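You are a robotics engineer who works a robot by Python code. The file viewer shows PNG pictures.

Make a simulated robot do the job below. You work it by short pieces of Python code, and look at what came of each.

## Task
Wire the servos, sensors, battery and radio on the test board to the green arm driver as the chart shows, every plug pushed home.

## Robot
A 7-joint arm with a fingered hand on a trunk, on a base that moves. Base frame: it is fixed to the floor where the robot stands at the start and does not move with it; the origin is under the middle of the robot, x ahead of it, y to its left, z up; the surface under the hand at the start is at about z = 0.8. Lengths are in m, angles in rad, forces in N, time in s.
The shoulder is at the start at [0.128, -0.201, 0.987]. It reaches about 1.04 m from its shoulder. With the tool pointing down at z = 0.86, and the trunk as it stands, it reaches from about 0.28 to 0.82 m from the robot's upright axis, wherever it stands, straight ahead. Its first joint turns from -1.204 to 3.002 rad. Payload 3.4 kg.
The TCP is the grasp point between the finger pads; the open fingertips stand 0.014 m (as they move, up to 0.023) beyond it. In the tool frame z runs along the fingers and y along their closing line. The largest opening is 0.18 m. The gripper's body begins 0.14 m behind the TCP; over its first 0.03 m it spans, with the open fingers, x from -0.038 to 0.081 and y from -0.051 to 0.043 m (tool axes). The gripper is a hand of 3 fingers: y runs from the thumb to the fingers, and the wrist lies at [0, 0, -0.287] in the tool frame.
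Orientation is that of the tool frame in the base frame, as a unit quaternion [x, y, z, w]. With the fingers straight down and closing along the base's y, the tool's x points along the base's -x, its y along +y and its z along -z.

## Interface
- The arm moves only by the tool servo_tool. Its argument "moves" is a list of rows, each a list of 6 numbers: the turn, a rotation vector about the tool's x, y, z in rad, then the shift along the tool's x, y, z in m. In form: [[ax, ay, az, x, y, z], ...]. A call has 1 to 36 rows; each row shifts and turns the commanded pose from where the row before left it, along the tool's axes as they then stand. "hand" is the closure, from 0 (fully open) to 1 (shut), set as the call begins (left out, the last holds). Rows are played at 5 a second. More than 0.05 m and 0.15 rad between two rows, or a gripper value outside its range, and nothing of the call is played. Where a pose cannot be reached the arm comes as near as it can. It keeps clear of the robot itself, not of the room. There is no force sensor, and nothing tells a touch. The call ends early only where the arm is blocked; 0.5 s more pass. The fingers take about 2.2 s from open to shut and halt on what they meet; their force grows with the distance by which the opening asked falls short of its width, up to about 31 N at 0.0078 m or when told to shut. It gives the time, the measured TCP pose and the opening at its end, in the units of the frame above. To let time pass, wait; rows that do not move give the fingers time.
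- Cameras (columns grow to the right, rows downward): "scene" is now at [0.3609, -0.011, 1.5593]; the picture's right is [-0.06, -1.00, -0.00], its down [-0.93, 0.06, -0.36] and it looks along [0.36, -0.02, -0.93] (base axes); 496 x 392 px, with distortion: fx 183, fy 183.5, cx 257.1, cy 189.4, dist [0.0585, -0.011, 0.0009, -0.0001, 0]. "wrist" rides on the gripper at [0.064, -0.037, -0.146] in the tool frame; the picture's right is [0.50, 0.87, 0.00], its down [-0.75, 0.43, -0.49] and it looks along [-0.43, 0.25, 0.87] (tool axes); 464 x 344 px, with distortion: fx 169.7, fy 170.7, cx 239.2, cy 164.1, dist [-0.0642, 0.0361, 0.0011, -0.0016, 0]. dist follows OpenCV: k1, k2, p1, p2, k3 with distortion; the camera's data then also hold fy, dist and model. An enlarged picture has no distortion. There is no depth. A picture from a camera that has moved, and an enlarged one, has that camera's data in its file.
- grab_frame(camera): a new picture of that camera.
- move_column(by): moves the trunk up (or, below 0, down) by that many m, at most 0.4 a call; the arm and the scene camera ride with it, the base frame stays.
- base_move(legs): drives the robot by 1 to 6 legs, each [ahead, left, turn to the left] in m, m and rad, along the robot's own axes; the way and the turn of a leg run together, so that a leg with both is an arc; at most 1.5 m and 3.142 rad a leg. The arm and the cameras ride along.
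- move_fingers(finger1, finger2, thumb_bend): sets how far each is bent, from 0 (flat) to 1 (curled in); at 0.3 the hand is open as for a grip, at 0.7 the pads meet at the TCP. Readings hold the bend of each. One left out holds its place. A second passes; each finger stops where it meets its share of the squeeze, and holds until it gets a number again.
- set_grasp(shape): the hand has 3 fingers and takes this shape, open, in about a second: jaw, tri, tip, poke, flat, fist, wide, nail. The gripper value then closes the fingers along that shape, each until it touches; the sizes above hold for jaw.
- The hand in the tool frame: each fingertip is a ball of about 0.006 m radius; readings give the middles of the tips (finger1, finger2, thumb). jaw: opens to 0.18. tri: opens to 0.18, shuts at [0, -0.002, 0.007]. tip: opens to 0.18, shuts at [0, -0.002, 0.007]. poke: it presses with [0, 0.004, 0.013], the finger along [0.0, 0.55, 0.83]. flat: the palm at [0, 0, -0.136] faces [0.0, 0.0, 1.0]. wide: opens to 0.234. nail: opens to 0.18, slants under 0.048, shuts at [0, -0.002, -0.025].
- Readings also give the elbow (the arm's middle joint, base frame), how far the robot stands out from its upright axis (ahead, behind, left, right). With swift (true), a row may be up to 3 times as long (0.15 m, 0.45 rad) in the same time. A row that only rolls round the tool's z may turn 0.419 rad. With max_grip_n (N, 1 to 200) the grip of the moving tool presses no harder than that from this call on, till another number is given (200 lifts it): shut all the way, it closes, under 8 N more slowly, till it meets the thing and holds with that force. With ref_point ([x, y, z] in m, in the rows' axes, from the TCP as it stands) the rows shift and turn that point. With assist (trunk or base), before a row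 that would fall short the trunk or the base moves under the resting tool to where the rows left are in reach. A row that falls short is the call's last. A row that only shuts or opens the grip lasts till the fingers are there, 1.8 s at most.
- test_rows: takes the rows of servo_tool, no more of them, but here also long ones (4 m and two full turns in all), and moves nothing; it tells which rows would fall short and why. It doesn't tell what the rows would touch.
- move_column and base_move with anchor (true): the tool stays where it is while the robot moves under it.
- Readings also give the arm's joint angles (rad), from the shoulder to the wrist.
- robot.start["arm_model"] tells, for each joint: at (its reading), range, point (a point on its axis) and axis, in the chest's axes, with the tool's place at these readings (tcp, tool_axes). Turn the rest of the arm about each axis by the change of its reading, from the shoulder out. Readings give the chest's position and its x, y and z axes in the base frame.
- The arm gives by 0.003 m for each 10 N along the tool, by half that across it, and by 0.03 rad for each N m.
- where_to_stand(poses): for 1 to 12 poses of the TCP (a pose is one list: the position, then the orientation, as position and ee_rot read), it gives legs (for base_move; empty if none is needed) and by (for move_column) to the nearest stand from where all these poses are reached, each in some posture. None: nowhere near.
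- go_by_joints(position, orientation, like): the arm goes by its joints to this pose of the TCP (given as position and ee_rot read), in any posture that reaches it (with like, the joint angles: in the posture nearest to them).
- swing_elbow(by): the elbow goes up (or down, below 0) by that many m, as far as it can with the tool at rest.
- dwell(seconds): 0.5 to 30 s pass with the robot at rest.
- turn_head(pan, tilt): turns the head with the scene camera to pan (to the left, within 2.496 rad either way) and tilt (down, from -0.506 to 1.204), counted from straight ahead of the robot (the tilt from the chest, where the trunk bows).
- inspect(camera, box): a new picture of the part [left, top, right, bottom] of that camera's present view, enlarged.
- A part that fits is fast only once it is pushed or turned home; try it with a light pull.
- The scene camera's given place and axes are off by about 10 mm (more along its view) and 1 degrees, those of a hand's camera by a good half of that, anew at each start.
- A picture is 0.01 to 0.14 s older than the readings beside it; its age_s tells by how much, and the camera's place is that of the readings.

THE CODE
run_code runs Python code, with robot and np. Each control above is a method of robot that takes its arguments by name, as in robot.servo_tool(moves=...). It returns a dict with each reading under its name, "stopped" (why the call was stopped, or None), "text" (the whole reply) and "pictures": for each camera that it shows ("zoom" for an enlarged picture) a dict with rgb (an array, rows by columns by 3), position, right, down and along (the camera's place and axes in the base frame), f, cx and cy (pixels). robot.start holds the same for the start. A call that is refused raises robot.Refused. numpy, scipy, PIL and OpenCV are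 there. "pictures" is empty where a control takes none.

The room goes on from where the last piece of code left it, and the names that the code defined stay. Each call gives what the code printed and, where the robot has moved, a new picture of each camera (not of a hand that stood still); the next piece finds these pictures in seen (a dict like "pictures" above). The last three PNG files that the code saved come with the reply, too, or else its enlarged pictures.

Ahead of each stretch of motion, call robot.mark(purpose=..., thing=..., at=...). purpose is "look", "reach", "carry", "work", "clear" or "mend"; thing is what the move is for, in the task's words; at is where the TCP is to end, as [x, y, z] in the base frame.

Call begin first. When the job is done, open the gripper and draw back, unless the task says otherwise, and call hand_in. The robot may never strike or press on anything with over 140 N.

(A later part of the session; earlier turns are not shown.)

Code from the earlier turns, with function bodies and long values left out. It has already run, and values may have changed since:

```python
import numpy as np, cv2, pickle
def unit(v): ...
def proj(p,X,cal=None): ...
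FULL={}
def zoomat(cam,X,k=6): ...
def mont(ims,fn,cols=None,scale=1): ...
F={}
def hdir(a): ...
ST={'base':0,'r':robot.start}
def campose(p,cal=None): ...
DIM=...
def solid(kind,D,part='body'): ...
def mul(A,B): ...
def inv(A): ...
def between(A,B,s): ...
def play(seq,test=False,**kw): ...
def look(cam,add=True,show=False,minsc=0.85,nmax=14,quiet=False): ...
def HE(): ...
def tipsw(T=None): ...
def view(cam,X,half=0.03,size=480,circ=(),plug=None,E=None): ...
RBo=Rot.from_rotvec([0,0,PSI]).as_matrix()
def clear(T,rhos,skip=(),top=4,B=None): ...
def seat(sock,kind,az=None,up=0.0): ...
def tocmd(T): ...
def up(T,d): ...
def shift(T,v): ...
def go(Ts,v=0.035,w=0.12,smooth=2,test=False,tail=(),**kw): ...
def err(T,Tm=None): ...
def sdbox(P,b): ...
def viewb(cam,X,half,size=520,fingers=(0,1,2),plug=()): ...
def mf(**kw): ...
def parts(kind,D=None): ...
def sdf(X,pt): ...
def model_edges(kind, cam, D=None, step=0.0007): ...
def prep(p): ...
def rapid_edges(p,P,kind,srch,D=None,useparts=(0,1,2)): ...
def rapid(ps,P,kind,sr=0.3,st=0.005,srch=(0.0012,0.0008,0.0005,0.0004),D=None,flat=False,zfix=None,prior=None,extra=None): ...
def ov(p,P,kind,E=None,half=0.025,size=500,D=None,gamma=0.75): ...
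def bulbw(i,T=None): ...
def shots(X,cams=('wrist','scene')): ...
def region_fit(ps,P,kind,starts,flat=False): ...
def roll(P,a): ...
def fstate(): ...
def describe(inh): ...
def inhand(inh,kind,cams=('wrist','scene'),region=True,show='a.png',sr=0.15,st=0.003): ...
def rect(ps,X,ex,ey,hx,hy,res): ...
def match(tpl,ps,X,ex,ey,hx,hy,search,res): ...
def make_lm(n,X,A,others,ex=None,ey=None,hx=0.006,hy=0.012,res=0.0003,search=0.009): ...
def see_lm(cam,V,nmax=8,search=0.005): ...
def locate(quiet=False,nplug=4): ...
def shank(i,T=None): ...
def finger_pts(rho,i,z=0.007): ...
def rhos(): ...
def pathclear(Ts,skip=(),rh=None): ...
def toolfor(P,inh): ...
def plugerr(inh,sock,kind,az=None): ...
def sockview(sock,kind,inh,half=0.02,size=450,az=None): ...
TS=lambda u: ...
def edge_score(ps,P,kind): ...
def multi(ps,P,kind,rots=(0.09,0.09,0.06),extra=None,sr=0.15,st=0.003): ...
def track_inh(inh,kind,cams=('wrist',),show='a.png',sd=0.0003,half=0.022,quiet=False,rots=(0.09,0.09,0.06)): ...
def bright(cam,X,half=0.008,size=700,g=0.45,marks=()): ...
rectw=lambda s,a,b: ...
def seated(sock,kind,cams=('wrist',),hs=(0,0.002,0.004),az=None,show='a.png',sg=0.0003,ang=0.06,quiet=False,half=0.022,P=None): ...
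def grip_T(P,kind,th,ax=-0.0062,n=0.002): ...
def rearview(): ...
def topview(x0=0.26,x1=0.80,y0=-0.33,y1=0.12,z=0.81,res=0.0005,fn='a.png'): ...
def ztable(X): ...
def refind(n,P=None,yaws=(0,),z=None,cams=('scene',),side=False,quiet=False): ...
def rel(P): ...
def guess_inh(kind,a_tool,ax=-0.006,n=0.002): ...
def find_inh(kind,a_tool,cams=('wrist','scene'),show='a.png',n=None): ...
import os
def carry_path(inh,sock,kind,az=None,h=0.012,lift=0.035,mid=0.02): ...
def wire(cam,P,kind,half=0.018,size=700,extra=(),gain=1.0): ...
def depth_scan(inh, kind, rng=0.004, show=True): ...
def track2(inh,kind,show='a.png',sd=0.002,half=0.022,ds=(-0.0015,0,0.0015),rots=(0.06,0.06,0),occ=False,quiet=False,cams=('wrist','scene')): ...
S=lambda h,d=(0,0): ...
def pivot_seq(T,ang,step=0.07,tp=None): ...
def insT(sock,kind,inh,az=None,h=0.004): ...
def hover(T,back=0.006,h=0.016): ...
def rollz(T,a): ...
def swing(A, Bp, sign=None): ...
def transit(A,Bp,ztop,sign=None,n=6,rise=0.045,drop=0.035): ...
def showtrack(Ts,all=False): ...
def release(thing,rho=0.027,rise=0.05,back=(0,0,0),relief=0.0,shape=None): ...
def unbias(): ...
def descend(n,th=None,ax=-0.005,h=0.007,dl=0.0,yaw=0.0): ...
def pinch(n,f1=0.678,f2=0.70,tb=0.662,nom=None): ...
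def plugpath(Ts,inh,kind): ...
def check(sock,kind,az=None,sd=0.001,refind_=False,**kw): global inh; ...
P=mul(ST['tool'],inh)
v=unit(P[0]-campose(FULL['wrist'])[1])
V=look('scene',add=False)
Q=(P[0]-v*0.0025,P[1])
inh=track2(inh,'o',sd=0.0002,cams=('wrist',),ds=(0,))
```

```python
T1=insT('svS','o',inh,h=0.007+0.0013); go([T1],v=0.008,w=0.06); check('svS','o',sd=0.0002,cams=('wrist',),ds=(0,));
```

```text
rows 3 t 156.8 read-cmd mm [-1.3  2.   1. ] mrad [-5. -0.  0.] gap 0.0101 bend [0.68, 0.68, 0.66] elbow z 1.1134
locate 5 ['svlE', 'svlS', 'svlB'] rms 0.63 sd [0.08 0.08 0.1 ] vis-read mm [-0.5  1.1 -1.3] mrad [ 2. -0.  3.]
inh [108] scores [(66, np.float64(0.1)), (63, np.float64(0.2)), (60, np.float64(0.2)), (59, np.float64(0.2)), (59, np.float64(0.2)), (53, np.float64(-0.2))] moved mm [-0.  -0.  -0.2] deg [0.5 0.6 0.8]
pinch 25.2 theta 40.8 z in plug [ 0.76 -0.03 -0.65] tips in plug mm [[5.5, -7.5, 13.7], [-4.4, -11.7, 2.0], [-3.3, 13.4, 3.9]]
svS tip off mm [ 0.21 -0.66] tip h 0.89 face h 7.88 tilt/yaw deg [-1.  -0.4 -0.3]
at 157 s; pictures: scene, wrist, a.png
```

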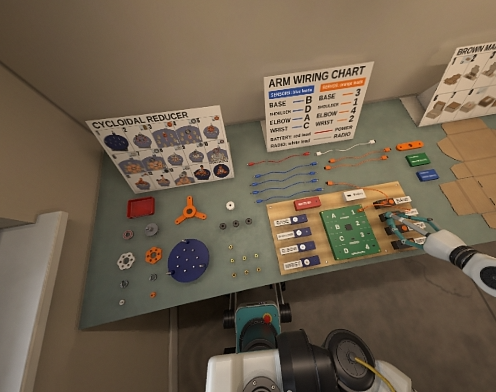

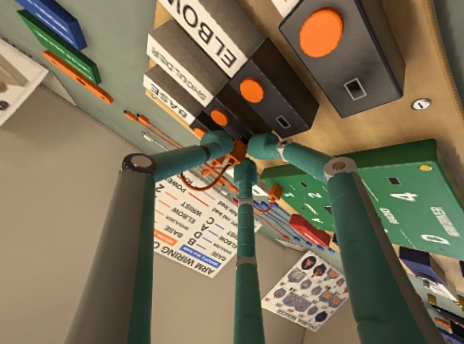

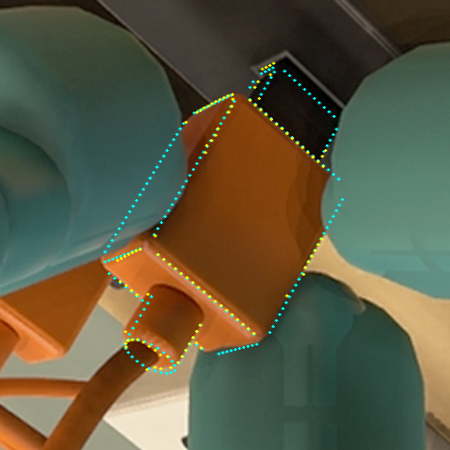

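```python
def start_in(sock,kind,az=None,hend=0.003,thing=''):
    tl=DIM[kind]['tl']; P=mul(ST['tool'],inh); h0=(P[0]+P[1][:,0]*DIM[kind]['L']/2-F[sock])[2]
    n=max(2,int(np.ceil((min(h0,tl+0.001)-hend)/0.0016))); hs=[max(tl+0.0004,min(h0,tl+0.001))]+list(np.linspace(min(h0,tl+0.001),hend,n+1)[1:])
    seq=[insT(sock,kind,inh,az,h) for h in hs]; robot.mark(purpose='work',thing=thing or 'push plug into socket '+sock,at=[float(x) for x in seq[-1][0]])
    play([tocmd(T) for T in seq]); return seq[-1]
T=start_in('svS','o',thing='push orange plug into the SHOULDER servo'); check('svS','o',sd=0.0002,cams=('wrist',),ds=(0,)); err(T); print(clear(ST['tool'],rhos(),top=2))
```

```text
rows 5 t 158.2 read-cmd mm [-2.9  2.   2. ] mrad [-1. -2.  1.] gap 0.0102 bend [0.68, 0.68, 0.66] elbow z 1.1107
locate 5 ['svlE', 'svlS', 'svlB'] rms 0.63 sd [0.08 0.08 0.1 ] vis-read mm [ 1.   1.1 -0.8] mrad [2. 1. 1.]
inh [130] scores [(80, np.float64(0.1)), (79, np.float64(0.2)), (79, np.float64(0.2)), (79, np.float64(0.2)), (79, np.float64(0.2)), (79, np.float64(0.1))] moved mm [-1.3 -0.1 -0.9] deg [ 3.6  0.4 -2.3]
pinch 25.3 theta 40.3 z in plug [ 0.76 -0.04 -0.65] tips in plug mm [[7.0, -6.2, 15.1], [-2.9, -11.6, 2.7], [-2.6, 13.7, 3.9]]
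svS tip off mm [0.82 0.93] tip h -1.23 face h 5.76 tilt/yaw deg [ 2.5 -0.5 -3.6]
tool-aim mm [-0.2   0.07  1.47] mrad [ 3. -0. -1.]
[(2.9, 'servoE', 'f1.48'), (3.9, 'servoS', 'f1.0')]
at 158 s; pictures: scene, wrist, a.png
```

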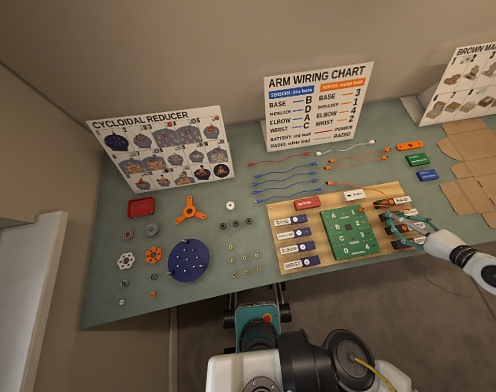

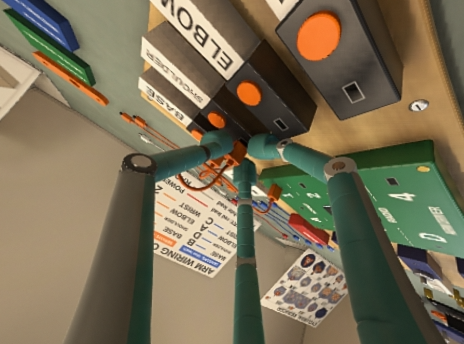

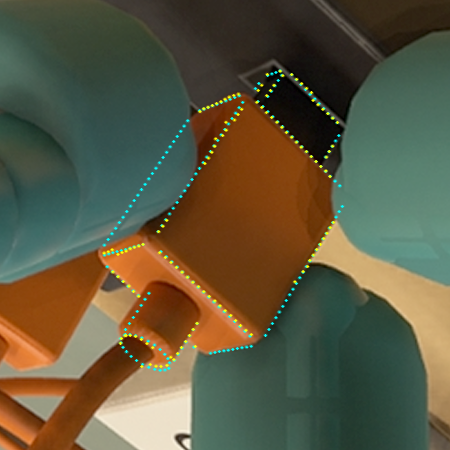

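```python
def sockview(sock,cam='wrist',half=0.012,size=800,gamma=0.5,P=None,kind='o',hx=0.003,hy=0.0055):
    X=F[sock]+[0,0,0.002]; p=zoomat(cam,X,6); R,t=campose(p); ppm=p['f']/((X-t)@R[:,2]); c=proj(p,X); k=size/(2*half*ppm)
    M=np.array([[k,0,size/2-k*c[0]],[0,k,size/2-k*c[1]]]); im=cv2.warpAffine(np.ascontiguousarray(p['rgb']),M,(size,size),flags=cv2.INTER_CUBIC); im=np.clip(300*(im/255.)**gamma,0,255).astype(np.uint8)
    T=lambda Y:np.round((np.atleast_2d(proj(p,Y))@M[:,:2].T+M[:,2])*16).astype(np.int32); D=DIM[kind]
    if kind in'ow': ring=np.array([(sx*D['tt']/2,sy*D['tw']/2,0) for sx,sy in((1,1),(1,-1),(-1,-1),(-1,1))])@RBo.T+F[sock]
    else: ring=np.array([hdir(a)*D['tw']/2 for a in np.arange(8)*np.pi/4])+F[sock]
    for q in T(ring): cv2.circle(im,tuple(q),40,(255,255,0),-1,cv2.LINE_AA,4)
    if P is not None:
        for q in T(solid(kind,D,'tip')@P[1].T+P[0]): cv2.circle(im,tuple(q),32,(0,255,255),-1,cv2.LINE_AA,4)
    return im
print(DIM); P=mul(ST['tool'],inh); mont([sockview('svS',P=P),wire('scene',P,'o',0.025,size=800,gain=1.2)],'b.png')
```

```text
{'o': {'L': 0.0198, 'W': 0.0154, 'T': 0.01, 'tl': 0.007, 'tw': 0.009, 'tt': 0.004}, 'w': {'L': 0.0198, 'W': 0.016, 'T': 0.01, 'tl': 0.009, 'tw': 0.012, 'tt': 0.0045}, 'b': {'L': 0.0196, 'W': 0.0118, 'tl': 0.0135, 'tw': 0.0035}, 'r': {'L': 0.0198, 'W': 0.0121, 'tl': 0.009, 'tw': 0.0055}}
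at 158 s; pictures: b.png
```

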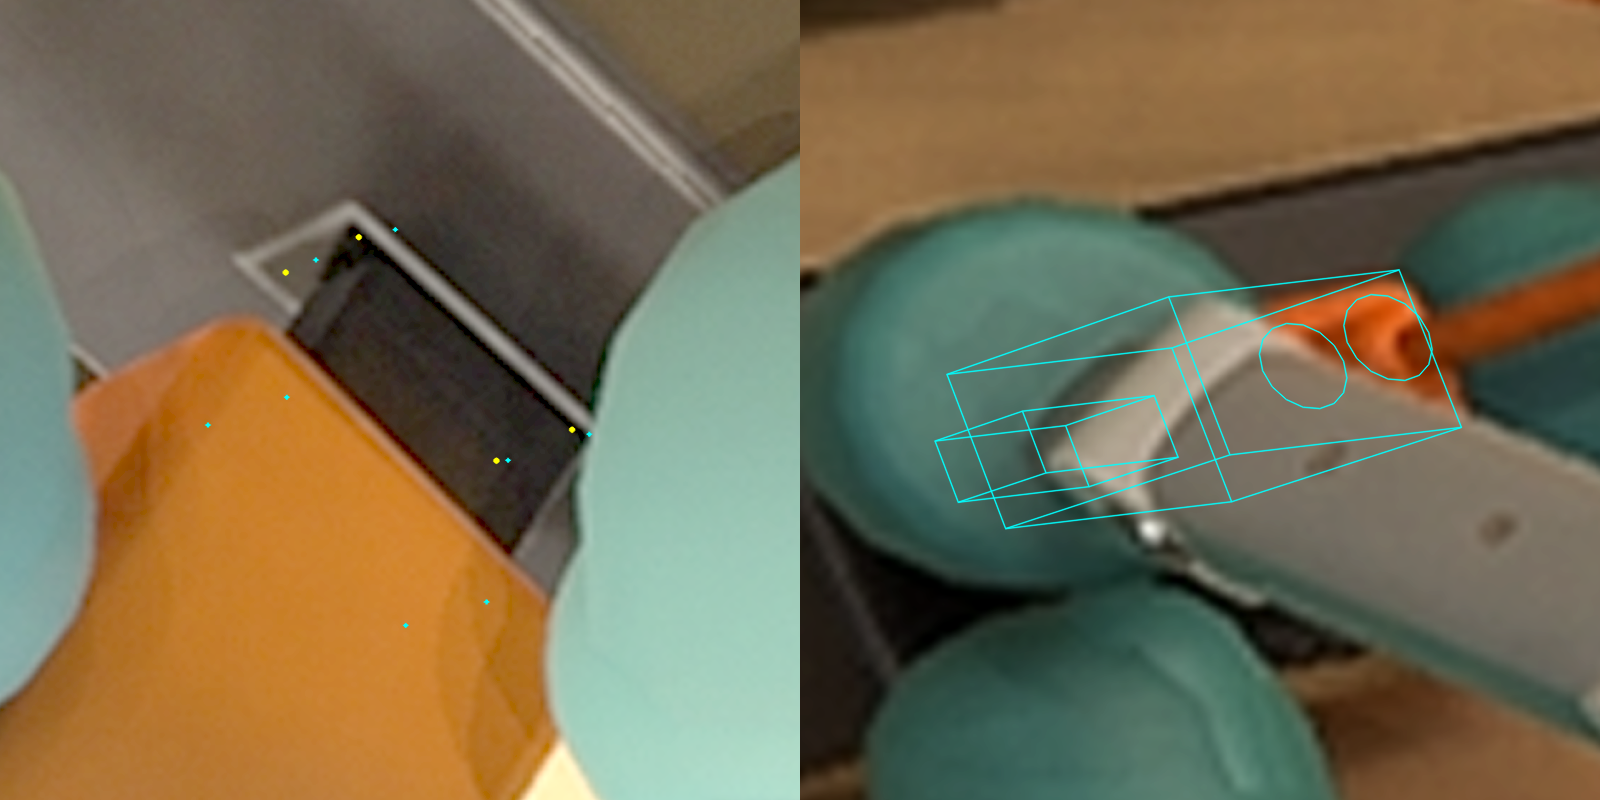

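```python
v=unit(P[0]-campose(FULL['wrist'])[1]); inh=mul(inv(ST['tool']),(P[0]-v*0.0007,P[1])); plugerr(inh,'svS','o')
T0=ST['tool']; lag=0.001
play([tocmd(up(insT('svS','o',inh,None,h),lag)) for h in(0.0062,0.0052,0.004,0.0028)]); check('svS','o',sd=0.0002,cams=('wrist',),ds=(0,),show=None); print(clear(ST['tool'],rhos(),top=2))
P=mul(ST['tool'],inh); mont([sockview('svS',P=P,size=600),wire('wrist',P,'o',0.022,size=600,gain=1.6),wire('scene',P,'o',0.025,size=600,gain=1.2)],'b.png')
```

```text
svS tip off mm [0.24 0.7 ] tip h -0.91 face h 6.08 tilt/yaw deg [ 2.5 -0.5 -3.6]
rows 4 t 159.2 read-cmd mm [-1.   2.7  2. ] mrad [-4.  0.  3.] gap 0.0092 bend [0.68, 0.69, 0.66] elbow z 1.1064
locate 7 [] rms 0.65 sd [0.08 0.06 0.12] vis-read mm [-0.3  0.3 -1.9] mrad [ 2. -1. -1.]
inh [108] scores [(69, np.float64(0.1)), (33, np.float64(-0.6)), (31, np.float64(-0.4)), (28, np.float64(-0.8)), (21, np.float64(-0.2)), (20, np.float64(-0.8))] moved mm [-1.9 -0.5 -1. ] deg [ 0.   1.6 -4.4]
pinch 23.0 theta 38.6 z in plug [ 0.78  0.02 -0.62] tips in plug mm [[9.2, -5.2, 15.8], [0.7, -10.9, 2.7], [-1.7, 12.0, 3.6]]
svS tip off mm [2.2  1.54] tip h -2.32 face h 4.66 tilt/yaw deg [ 4.3 -1.6 -0.1]
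[(-0.4, 'servoE', 'f1.48'), (0.4, 'servoS', 'f1.0')]
at 159 s; pictures: scene, wrist, b.png
```

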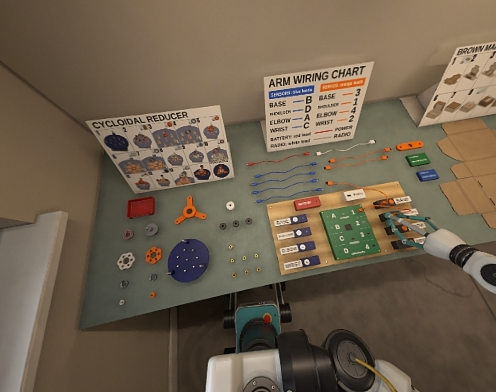

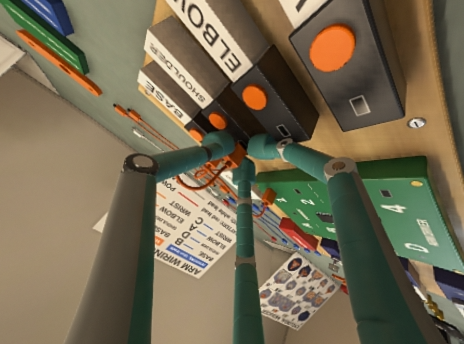

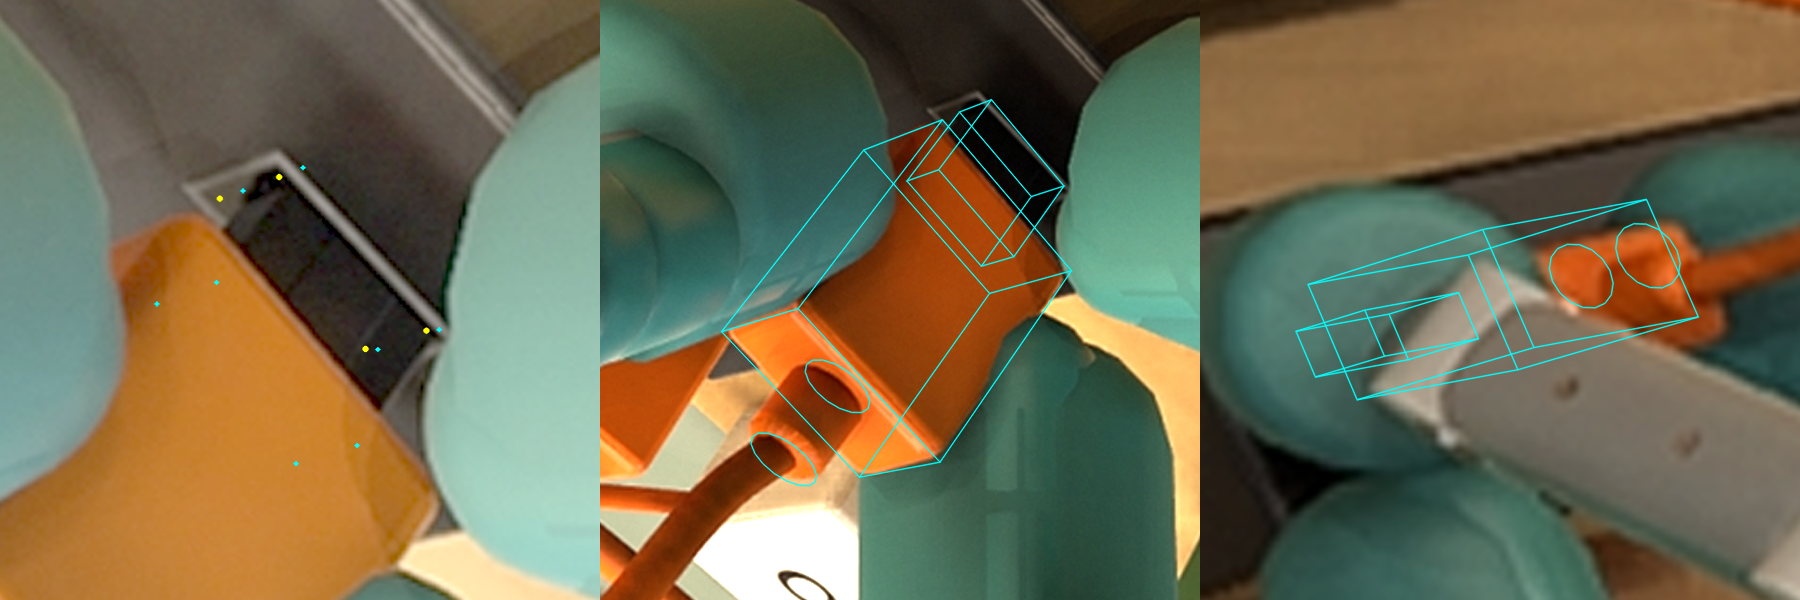

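```python
inh=track2(mul(inv(ST['tool']),(P[0]-v*0.0023,P[1])),'o',sd=0.001,show=None); describe(inh); plugerr(inh,'svS','o'); ims=ST['ims']; fstate()
mont([sockview('svE',half=0.009,size=600),sockview('svW',half=0.009,size=600),sockview('d4',half=0.009,size=600),sockview('svW','scene',half=0.009,size=600)]+ims,'b.png',3)
```

```text
inh [112, 48] scores [(101, np.float64(-0.5)), (101, np.float64(-0.5)), (101, np.float64(-0.4)), (100, np.float64(-0.5)), (100, np.float64(-0.5)), (100, np.float64(-0.5))] moved mm [-0.3  0.4  0.3] deg [-1.   1.5 -1. ]
theta 37.2 z in plug [ 0.8   0.05 -0.6 ] tips in plug mm [[10.4, -6.3, 13.8], [2.4, -11.9, 0.4], [-0.5, 11.0, 1.6]]
svS tip off mm [0.45 0.7 ] tip h -0.98 face h 5.98 tilt/yaw deg [ 5.2 -3.2  0.9]
t 159.2 bend [0.68, 0.69, 0.66] rho [10.3, 9.2, 16.6] lat [0.3, -0.6, -0.2] z [8.2 9.6 7.7]
at 159 s; pictures: b.png
```

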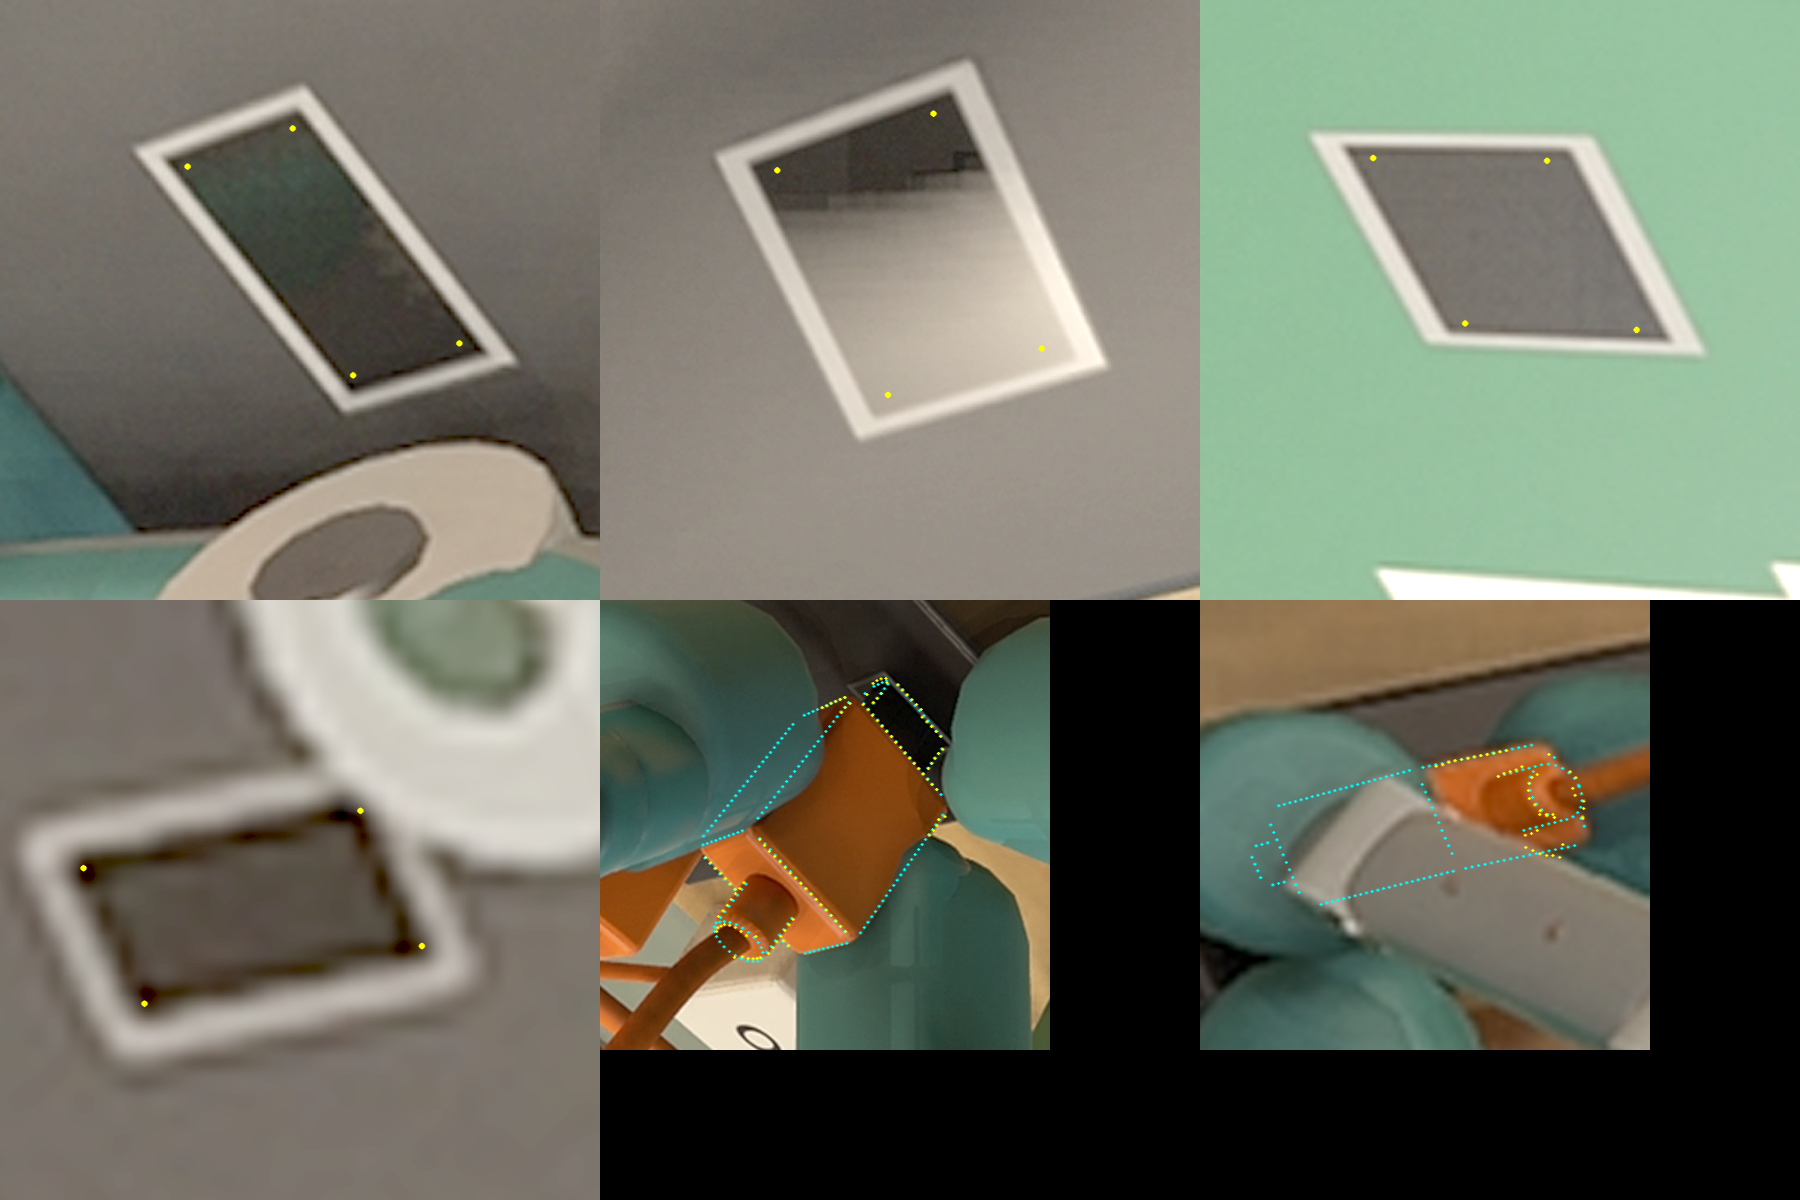

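```python
def upright_seq(sock,kind,th_end=np.radians(10),az=None,step=0.075,dz=0.0,center=1.0):
    # hand swings about the pinch to th_end while the plug is brought upright over the socket's middle
    T=ST['tool']; P=mul(T,inh); D=DIM[kind]; tip=P[0]+P[1][:,0]*(D['L']/2+D['tl']); h=(tip-F[sock])[2]+D['tl']
    if kind in'br': az=np.arctan2(-P[1][1,2],-P[1][0,2])
    S=seat(sock,kind,az,h+dz); S=(S[0]+np.r_[(tip-F[sock])[:2]*(1-center),0],S[1]); T1=toolfor(S,inh)
    ang=np.arccos(-T1[1][2,2])-th_end; sq=pivot_seq(T1,ang,step); n=len(sq); out=[]
    for i,Q in enumerate(sq):
        k=1-min(1,(i+1)/max(1,n*0.6)); Dl=mul(T,inv(T1)); Dk=between((np.zeros(3)+T1[0],T1[1]),T,k); out.append(mul(mul(Dk,inv(T1)),Q))
    return out,S
sq,S_=upright_seq('svS','o',np.radians(8)); print(len(sq),sq[-1][1][:,2],clear(sq[-1],rhos(),top=3),clear(up(sq[-1],-0.006),rhos(),top=3))
play([tocmd(T) for T in sq]); fstate(); locate(); look('scene',add=False,quiet=True); err(sq[-1])
Pc,h=seated('svS','o',('wrist','scene'),P=S_,hs=(0.003,0.005),ang=0.15,sg=0.001); inh=mul(inv(ST['tool']),Pc); describe(inh)
```

```text
8 [ 0.1432 -0.0322 -0.9892] [(8.3, 'servoS', 'f1.0'), (12.1, 'svlabS', 'th.0'), (13.8, 'servoE', 'f1.47')] [(2.4, 'servoS', 'f1.0'), (7.9, 'svlabS', 'th.0'), (8.4, 'servoE', 'f1.47')]
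rows 8 t 161.4 read-cmd mm [-1.3  2.6  0.7] mrad [ 0. -3.  3.] gap 0.0084 bend [0.68, 0.69, 0.68] elbow z 1.201
t 161.4 bend [0.68, 0.69, 0.68] rho [10.3, 9.2, 16.3] lat [0.3, -0.6, 0.7] z [8.2 9.6 9.9]
locate 12 [] rms 0.62 sd [0.07 0.05 0.12] vis-read mm [-0.2  0.7 -1.4] mrad [ 1. -2.  1.]
tool-aim mm [-0.31  0.31 -0.79] mrad [ 2. -4.  1.]
svS seated: face h mm 6.81 off [0.3  0.89] tilt/yaw [ 0.8 -2.4 -1.4] [89, 52] scores [(82, np.float64(6.8)), (81, np.float64(6.8)), (81, np.float64(6.8))]
theta 6.8 z in plug [ 0.99  0.06 -0.1 ] tips in plug mm [[4.0, -6.6, 16.6], [4.0, -11.5, 0.7], [3.1, 11.4, 2.0]]
at 161 s; pictures: scene, wrist, a.png
```

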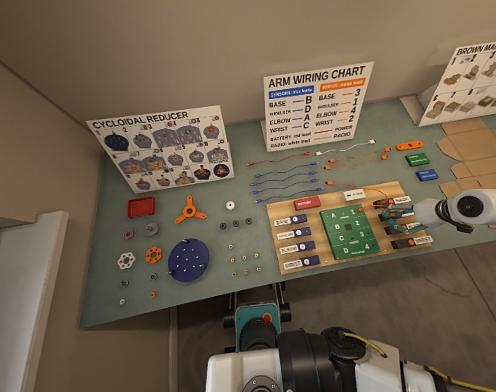

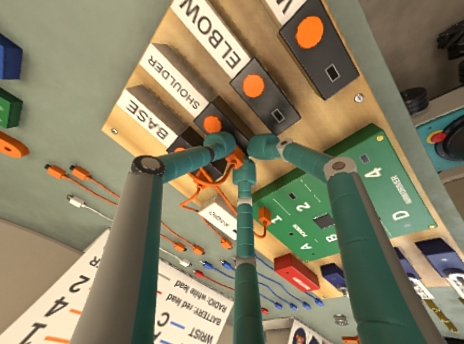

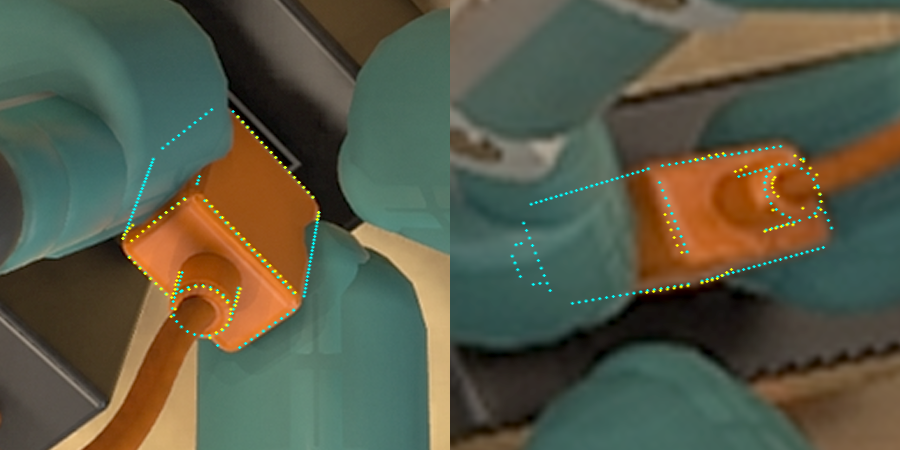

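```python
robot.mark(purpose='mend',thing='orange plug caught on the rim of the SHOULDER socket',at=[float(x) for x in ST['tool'][0]])
C=ST['cmd']; d=RBo@np.array([-0.0003,-0.0008,0]); play([up(C,0.0018),shift(C,d+[0,0,0.002])]); fstate()
check('svS','o',sd=0.001,show=None); P=mul(ST['tool'],inh)
mont([sockview('svS',P=P,size=600),wire('wrist',P,'o',0.022,size=600,gain=1.6),wire('scene',P,'o',0.025,size=600,gain=1.2)]+ST['ims'],'b.png',3)
```

```text
rows 2 t 162.3 read-cmd mm [-0.2  2.9  1.1] mrad [ 0. -3.  5.] gap 0.0084 bend [0.68, 0.69, 0.68] elbow z 1.2007
t 162.3 bend [0.68, 0.69, 0.68] rho [10.3, 9.2, 15.2] lat [0.3, -0.6, -0.6] z [ 8.2  9.6 10.2]
locate 10 [] rms 0.67 sd [0.09 0.08 0.16] vis-read mm [-1.   0.3 -1.8] mrad [ 1. -2. -0.]
inh [96, 72] scores [(106, np.float64(0.7)), (105, np.float64(0.9)), (105, np.float64(0.9)), (105, np.float64(0.7)), (104, np.float64(0.8)), (104, np.float64(0.8))] moved mm [ 0.7 -0.3 -0. ] deg [ 1.2 -5.2  1.3]
pinch 21.5 theta 11.4 z in plug [ 0.98  0.03 -0.19] tips in plug mm [[4.7, -6.0, 16.3], [3.2, -11.3, 0.7], [3.1, 10.3, 0.6]]
svS tip off mm [-1.17 -0.14] tip h 1.16 face h 8.15 tilt/yaw deg [-0.5  2.9 -2.6]
at 162 s; pictures: scene, wrist, b.png
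```

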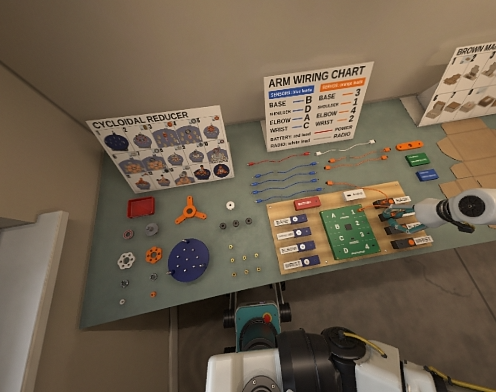

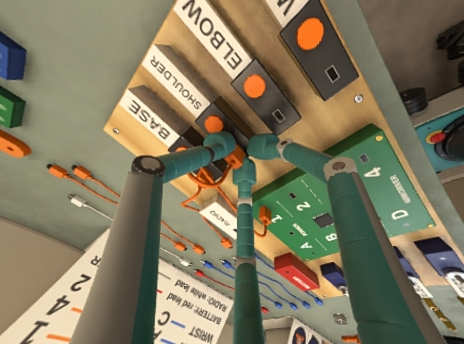

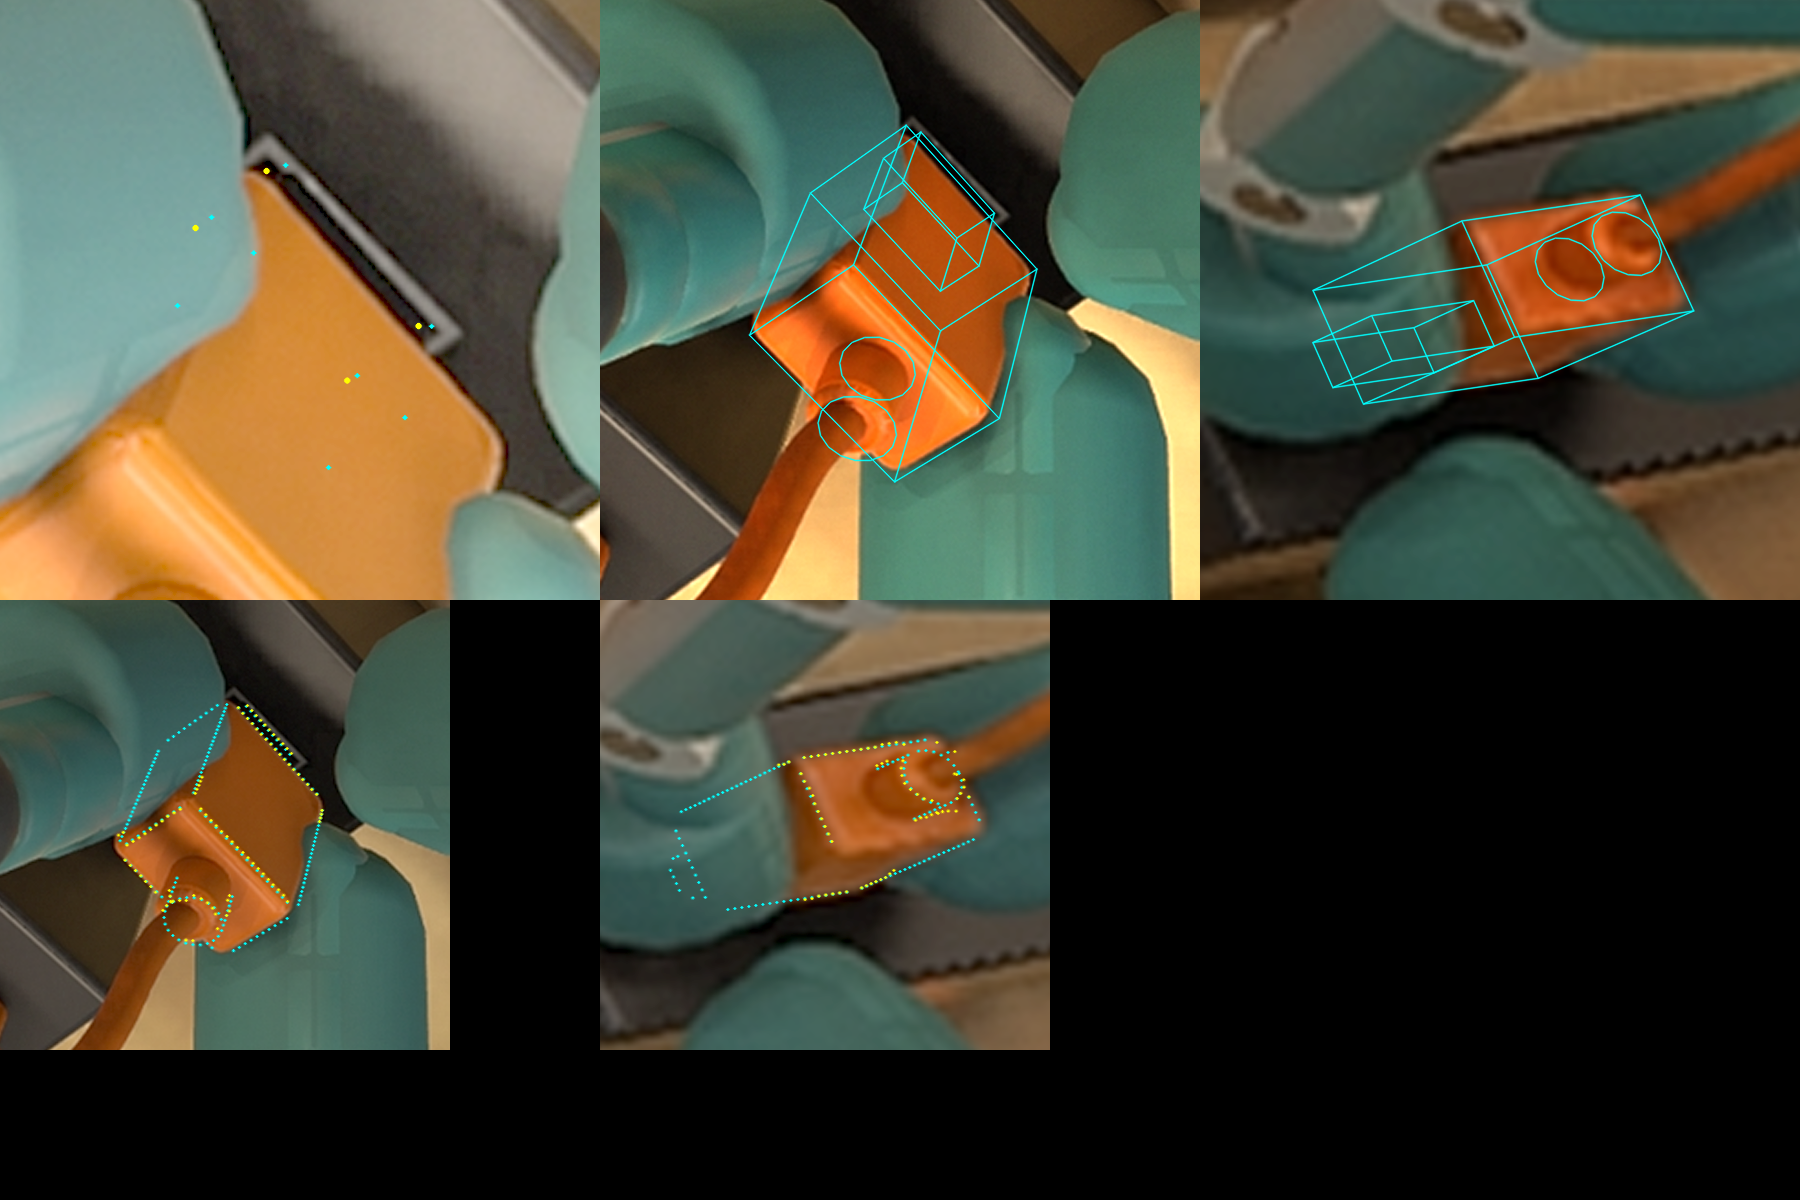

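```python
def trio(sock,kind,fn='b.png'):
    P=mul(ST['tool'],inh); mont([sockview(sock,P=P,kind=kind,size=520),wire('wrist',P,kind,0.022,size=520,gain=1.6),wire('scene',P,kind,0.025,size=520,gain=1.2)],fn)
go([insT('svS','o',inh,h=0.0078)],v=0.008,w=0.06); check('svS','o',sd=0.0005,show=None); trio('svS','o')
```

```text
rows 3 t 163.4 read-cmd mm [-1.3  2.8  0.7] mrad [-0. -3.  1.] gap 0.0084 bend [0.68, 0.69, 0.68] elbow z 1.1903
locate 11 [] rms 0.66 sd [0.09 0.07 0.16] vis-read mm [-0.   0.8 -1.3] mrad [ 1. -1.  1.]
inh [93, 70] scores [(103, np.float64(0.0)), (99, np.float64(0.1)), (98, np.float64(0.2)), (98, np.float64(0.2)), (97, np.float64(0.2)), (97, np.float64(0.2))] moved mm [-0.1 -0.1 -0.1] deg [ 0.2  0.6 -0.5]
pinch 21.5 theta 10.9 z in plug [ 0.98  0.04 -0.18] tips in plug mm [[4.7, -5.8, 16.5], [3.4, -11.1, 0.9], [3.1, 10.4, 0.7]]
svS tip off mm [0.23 0.72] tip h 0.93 face h 7.93 tilt/yaw deg [ 0.5 -0.5 -0.3]
at 163 s; pictures: scene, wrist, b.png
```

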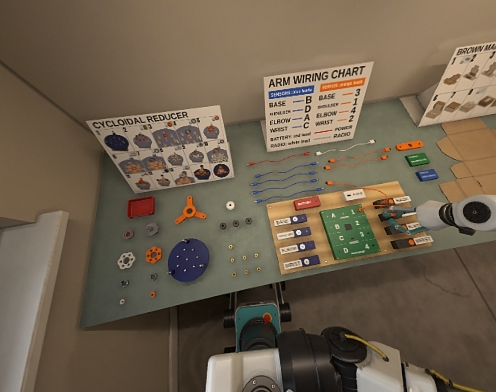

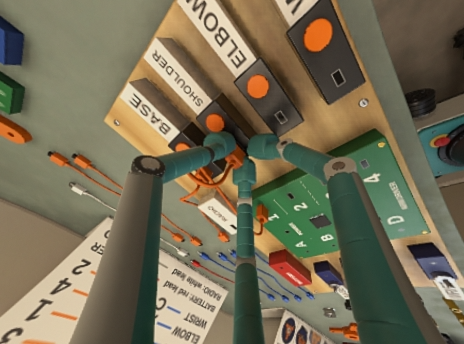

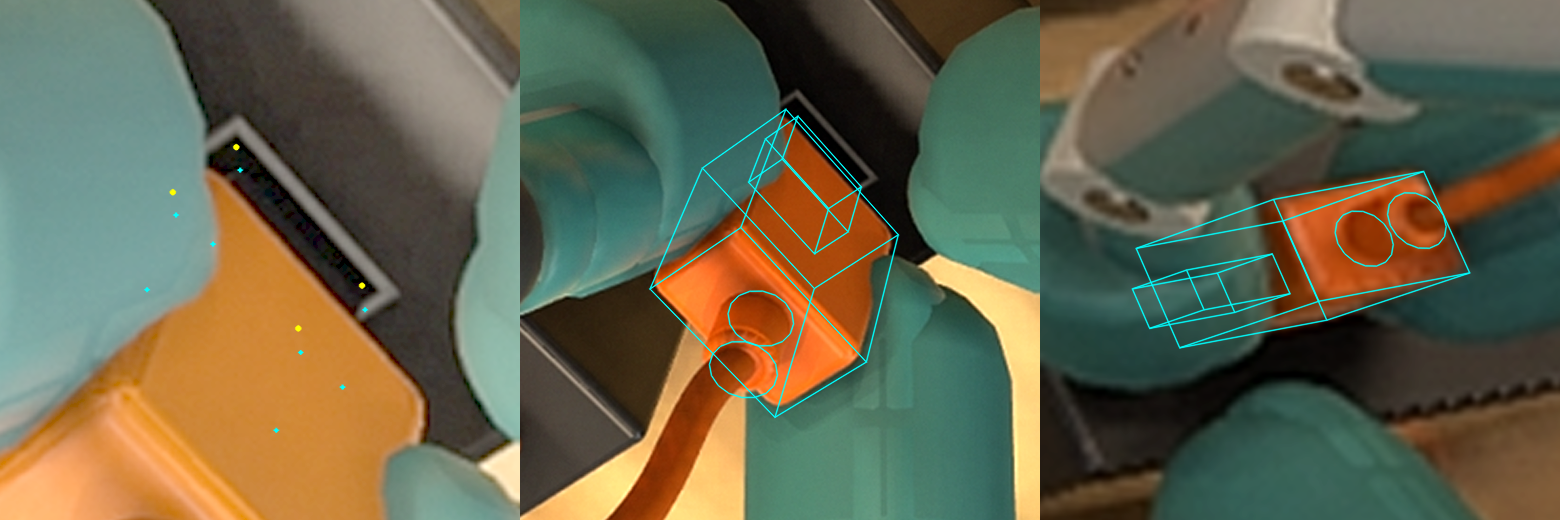

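```python
def start_in(sock,kind,az=None,hs=(0.0005,0.0,-0.001,-0.002,-0.003),thing='',d=(0,0)):
    tl=DIM[kind]['tl']; P=mul(ST['tool'],inh); tip=P[0]+P[1][:,0]*(DIM[kind]['L']/2+tl); e=F[sock]-tip+RBo@np.r_[d,0]
    seq=[shift(ST['tool'],e+[0,0,h]) for h in hs]; robot.mark(purpose='work',thing=thing or 'push plug into socket '+sock,at=[float(x) for x in seq[-1][0]])
    play([tocmd(T) for T in seq]); return seq[-1]
T=start_in('svS','o',hs=(0.0008,0.0005,-0.0003,-0.0014,-0.0028),thing='push orange plug into the SHOULDER servo'); check('svS','o',sd=0.001,show=None); err(T); trio('svS','o')
```

```text
rows 5 t 164.7 read-cmd mm [0.1 3.5 1.3] mrad [-0. -3.  1.] gap 0.0084 bend [0.68, 0.69, 0.68] elbow z 1.1882
locate 13 [] rms 0.57 sd [0.07 0.05 0.12] vis-read mm [-0.9 -0.1 -0.8] mrad [ 1. -1.  2.]
inh [87, 70] scores [(102, np.float64(-0.7)), (101, np.float64(-0.7)), (100, np.float64(-0.7)), (100, np.float64(-0.7)), (98, np.float64(-0.8)), (97, np.float64(-0.5))] moved mm [-0.7  0.3 -0. ] deg [-0.5  0.  -1. ]
pinch 21.5 theta 11.1 z in plug [ 0.98  0.06 -0.18] tips in plug mm [[5.5, -6.1, 16.5], [4.3, -11.3, 0.8], [3.6, 10.2, 0.8]]
svS tip off mm [ 0.46 -0.18] tip h -0.89 face h 6.11 tilt/yaw deg [ 1.4 -0.5  0.2]
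tool-aim mm [ 0.44 -0.16  1.18] mrad [-0. -0.  0.]
at 165 s; pictures: scene, wrist, b.png
```

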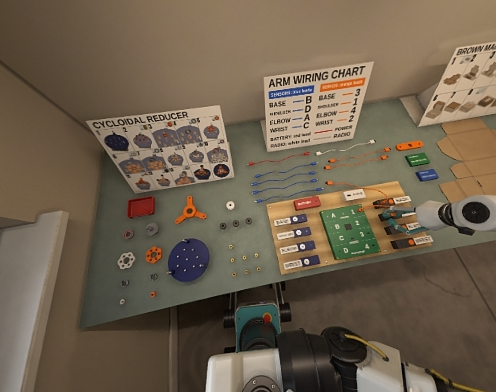

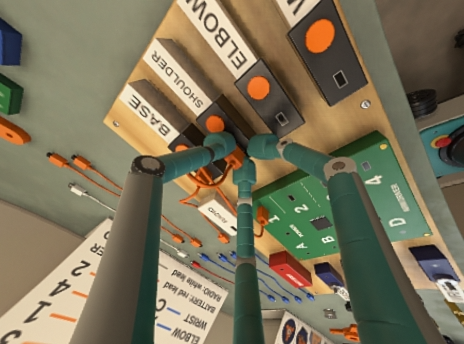

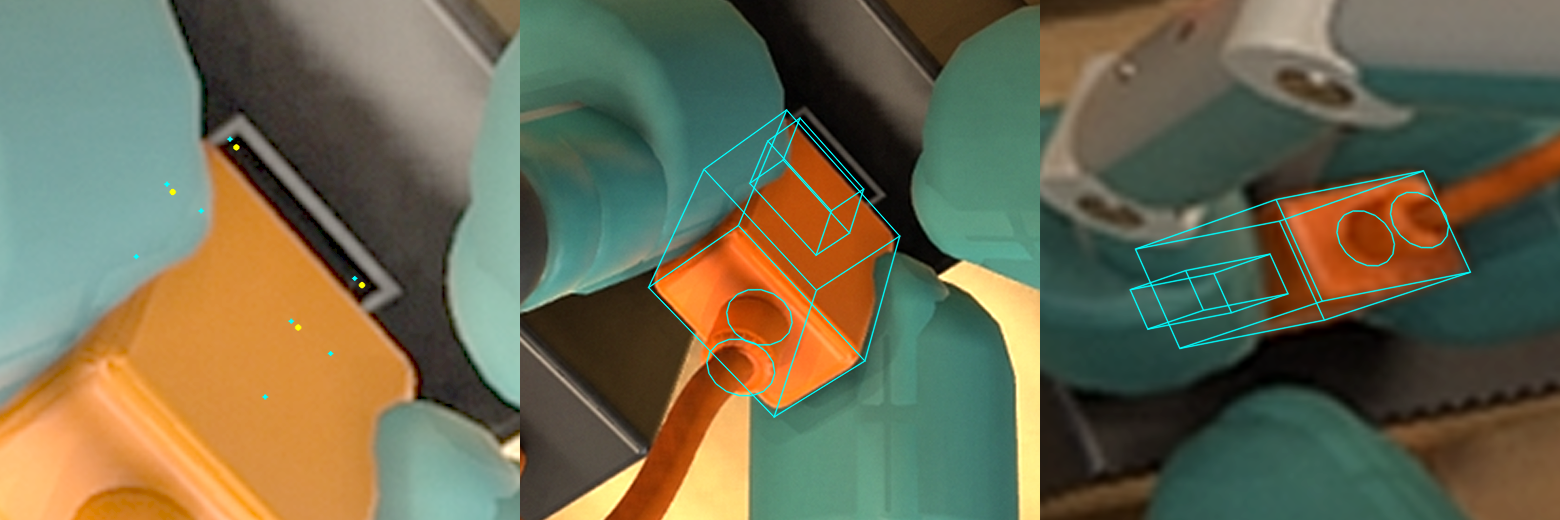

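```python
C=ST['cmd']; d=RBo@np.array([-0.0007,0.0001,0])
play([shift(C,d+[0,0,-0.0005]),shift(C,d+[0,0,-0.0025]),shift(C,d+[0,0,-0.0045])]); fstate(); check('svS','o',sd=0.0015,show=None); trio('svS','o'); print(clear(ST['tool'],rhos(),top=3))
```

```text
rows 3 t 165.9 read-cmd mm [-1.4  4.3  0.6] mrad [-0. -3.  1.] gap 0.0083 bend [0.68, 0.69, 0.68] elbow z 1.1853
t 165.9 bend [0.68, 0.69, 0.68] rho [10.3, 9.2, 15.2] lat [0.3, -0.6, -0.6] z [ 8.2  9.6 10.2]
locate 14 [] rms 0.47 sd [0.06 0.04 0.1 ] vis-read mm [-0.2 -1.  -1. ] mrad [ 0. -1.  2.]
inh [103, 74] scores [(106, np.float64(-4.0)), (106, np.float64(-4.0)), (105, np.float64(-4.0)), (67, np.float64(0.4)), (65, np.float64(0.4)), (63, np.float64(0.9))] moved mm [-5.1 -0.3 -0.2] deg [-2.6  5.6  1.4]
pinch 21.5 theta 5.4 z in plug [ 1.    0.04 -0.09] tips in plug mm [[8.8, -6.8, 17.4], [9.0, -11.3, 1.5], [8.8, 10.2, 2.4]]
svS tip off mm [ 0.76 -0.33] tip h -1.18 face h 5.78 tilt/yaw deg [ 0.  -6.2  2.7]
[(0.7, 'servoS', 'f1.0'), (5.2, 'servoE', 'f1.47'), (7.3, 'svlabS', 'th.0')]
at 166 s; pictures: scene, wrist, b.png
```

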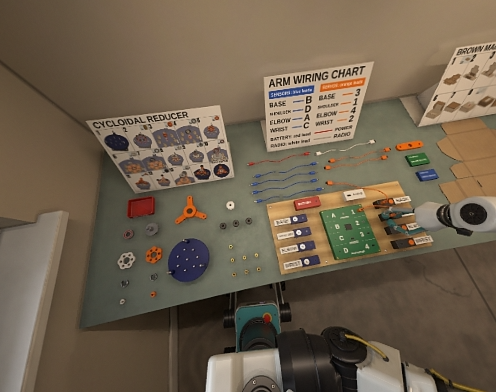

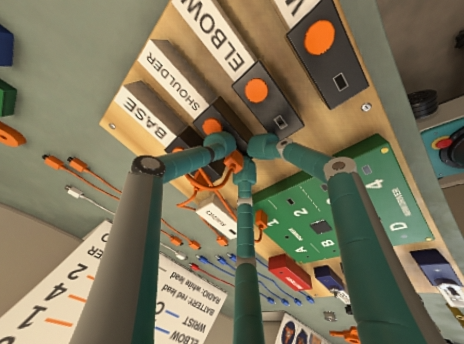

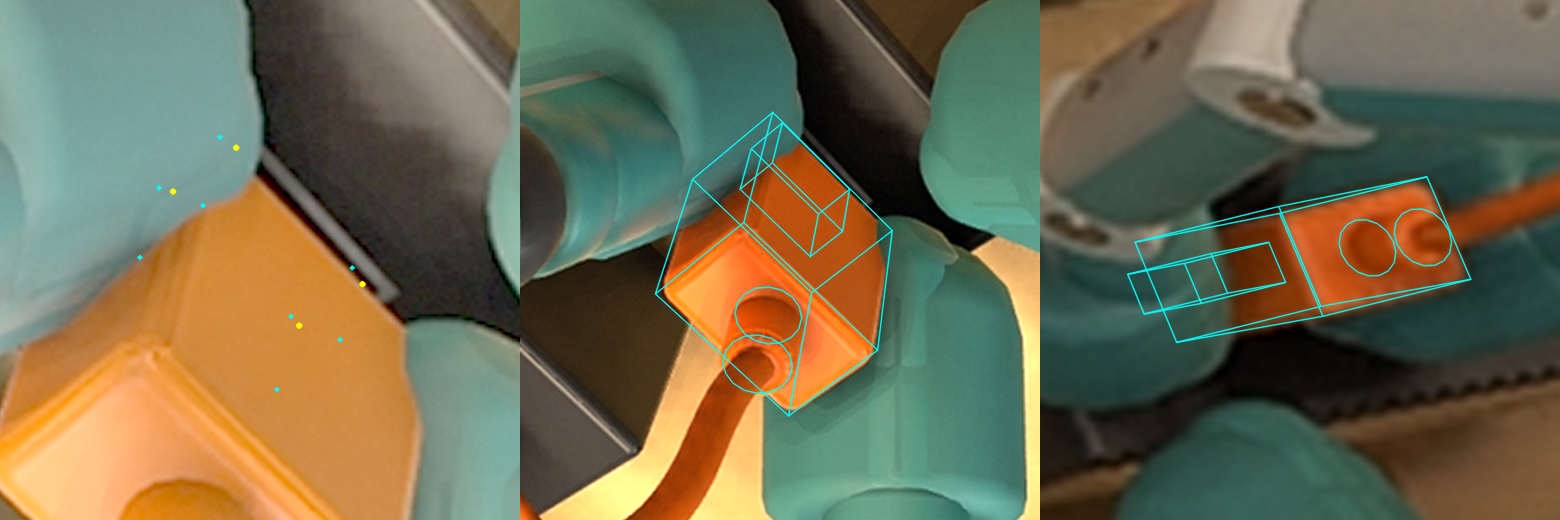

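```python
P=mul(ST['tool'],inh); c=[(t,0.0055) for t in tipsw()]
mont([bright(view('wrist',P[0],0.028,800,circ=c)),bright(view('scene',P[0],0.035,800,circ=c))],'b.png')
print(ST['r']['text'])
```

```text
Traceback (most recent call last):
  File "code145", line 2, in <module>
    mont([bright(view('wrist',P[0],0.028,800,circ=c)),bright(view('scene',P[0],0.035,800,circ=c))],'b.png')
          ~~~~~~^^^^^^^^^^^^^^^^^^^^^^^^^^^^^^^^^^^^^
TypeError: bright() missing 1 required positional argument: 'X'
at 166 s; pictures: 2861_zoom.png
```

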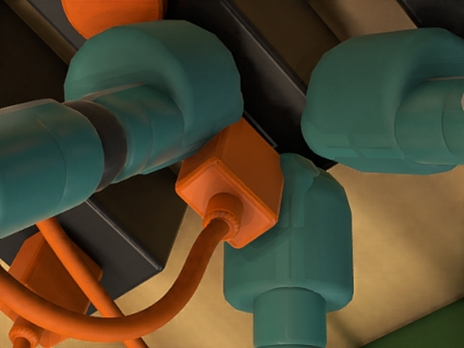

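```python
def gam(im,g=0.7): return np.clip(255*(im/255.)**g,0,255).astype(np.uint8)
mont([gam(view('wrist',P[0],0.03,800,circ=c)),gam(view('scene',P[0],0.035,800,circ=c))],'b.png')
print(ST['r']['text'])
```

```text
clock: 165.9
position: [0.4211, -0.1516, 0.8583]
ee_rot: [-0.222, 0.97, -0.027, 0.094]
finger_gap: 0.0083
shape: fingers
bend: [0.68, 0.69, 0.68]
fingertips: [[0.0088, 0.0054, 0.0082], [-0.0077, 0.0051, 0.0096], [-0.0006, -0.0152, 0.0102]]
joint angles: [0.812, 2.189, -0.569, 1.815, -1.037, 1.206, 1.018]
elbow: [0.0069, -0.1464, 1.1853]
joints allow a turn about the tool's z of: [2.269, -4.189]
trunk travel left (down, up): [-0.1, 0.442]
robot x, y, heading: [-0.0602, 0.3809, 0.004]
stands out: [0.506, 0.27, 0.252, 0.641]
chest position: [0.0511, 0.3732, 0.9925]
chest axes: [[0.9302, 0.008, -0.367], [-0.0063, 1.0, 0.0058], [0.367, -0.0031, 0.9302]]
head pan, tilt: [-0.063, 1.201]
at 166 s; pictures: b.png
```

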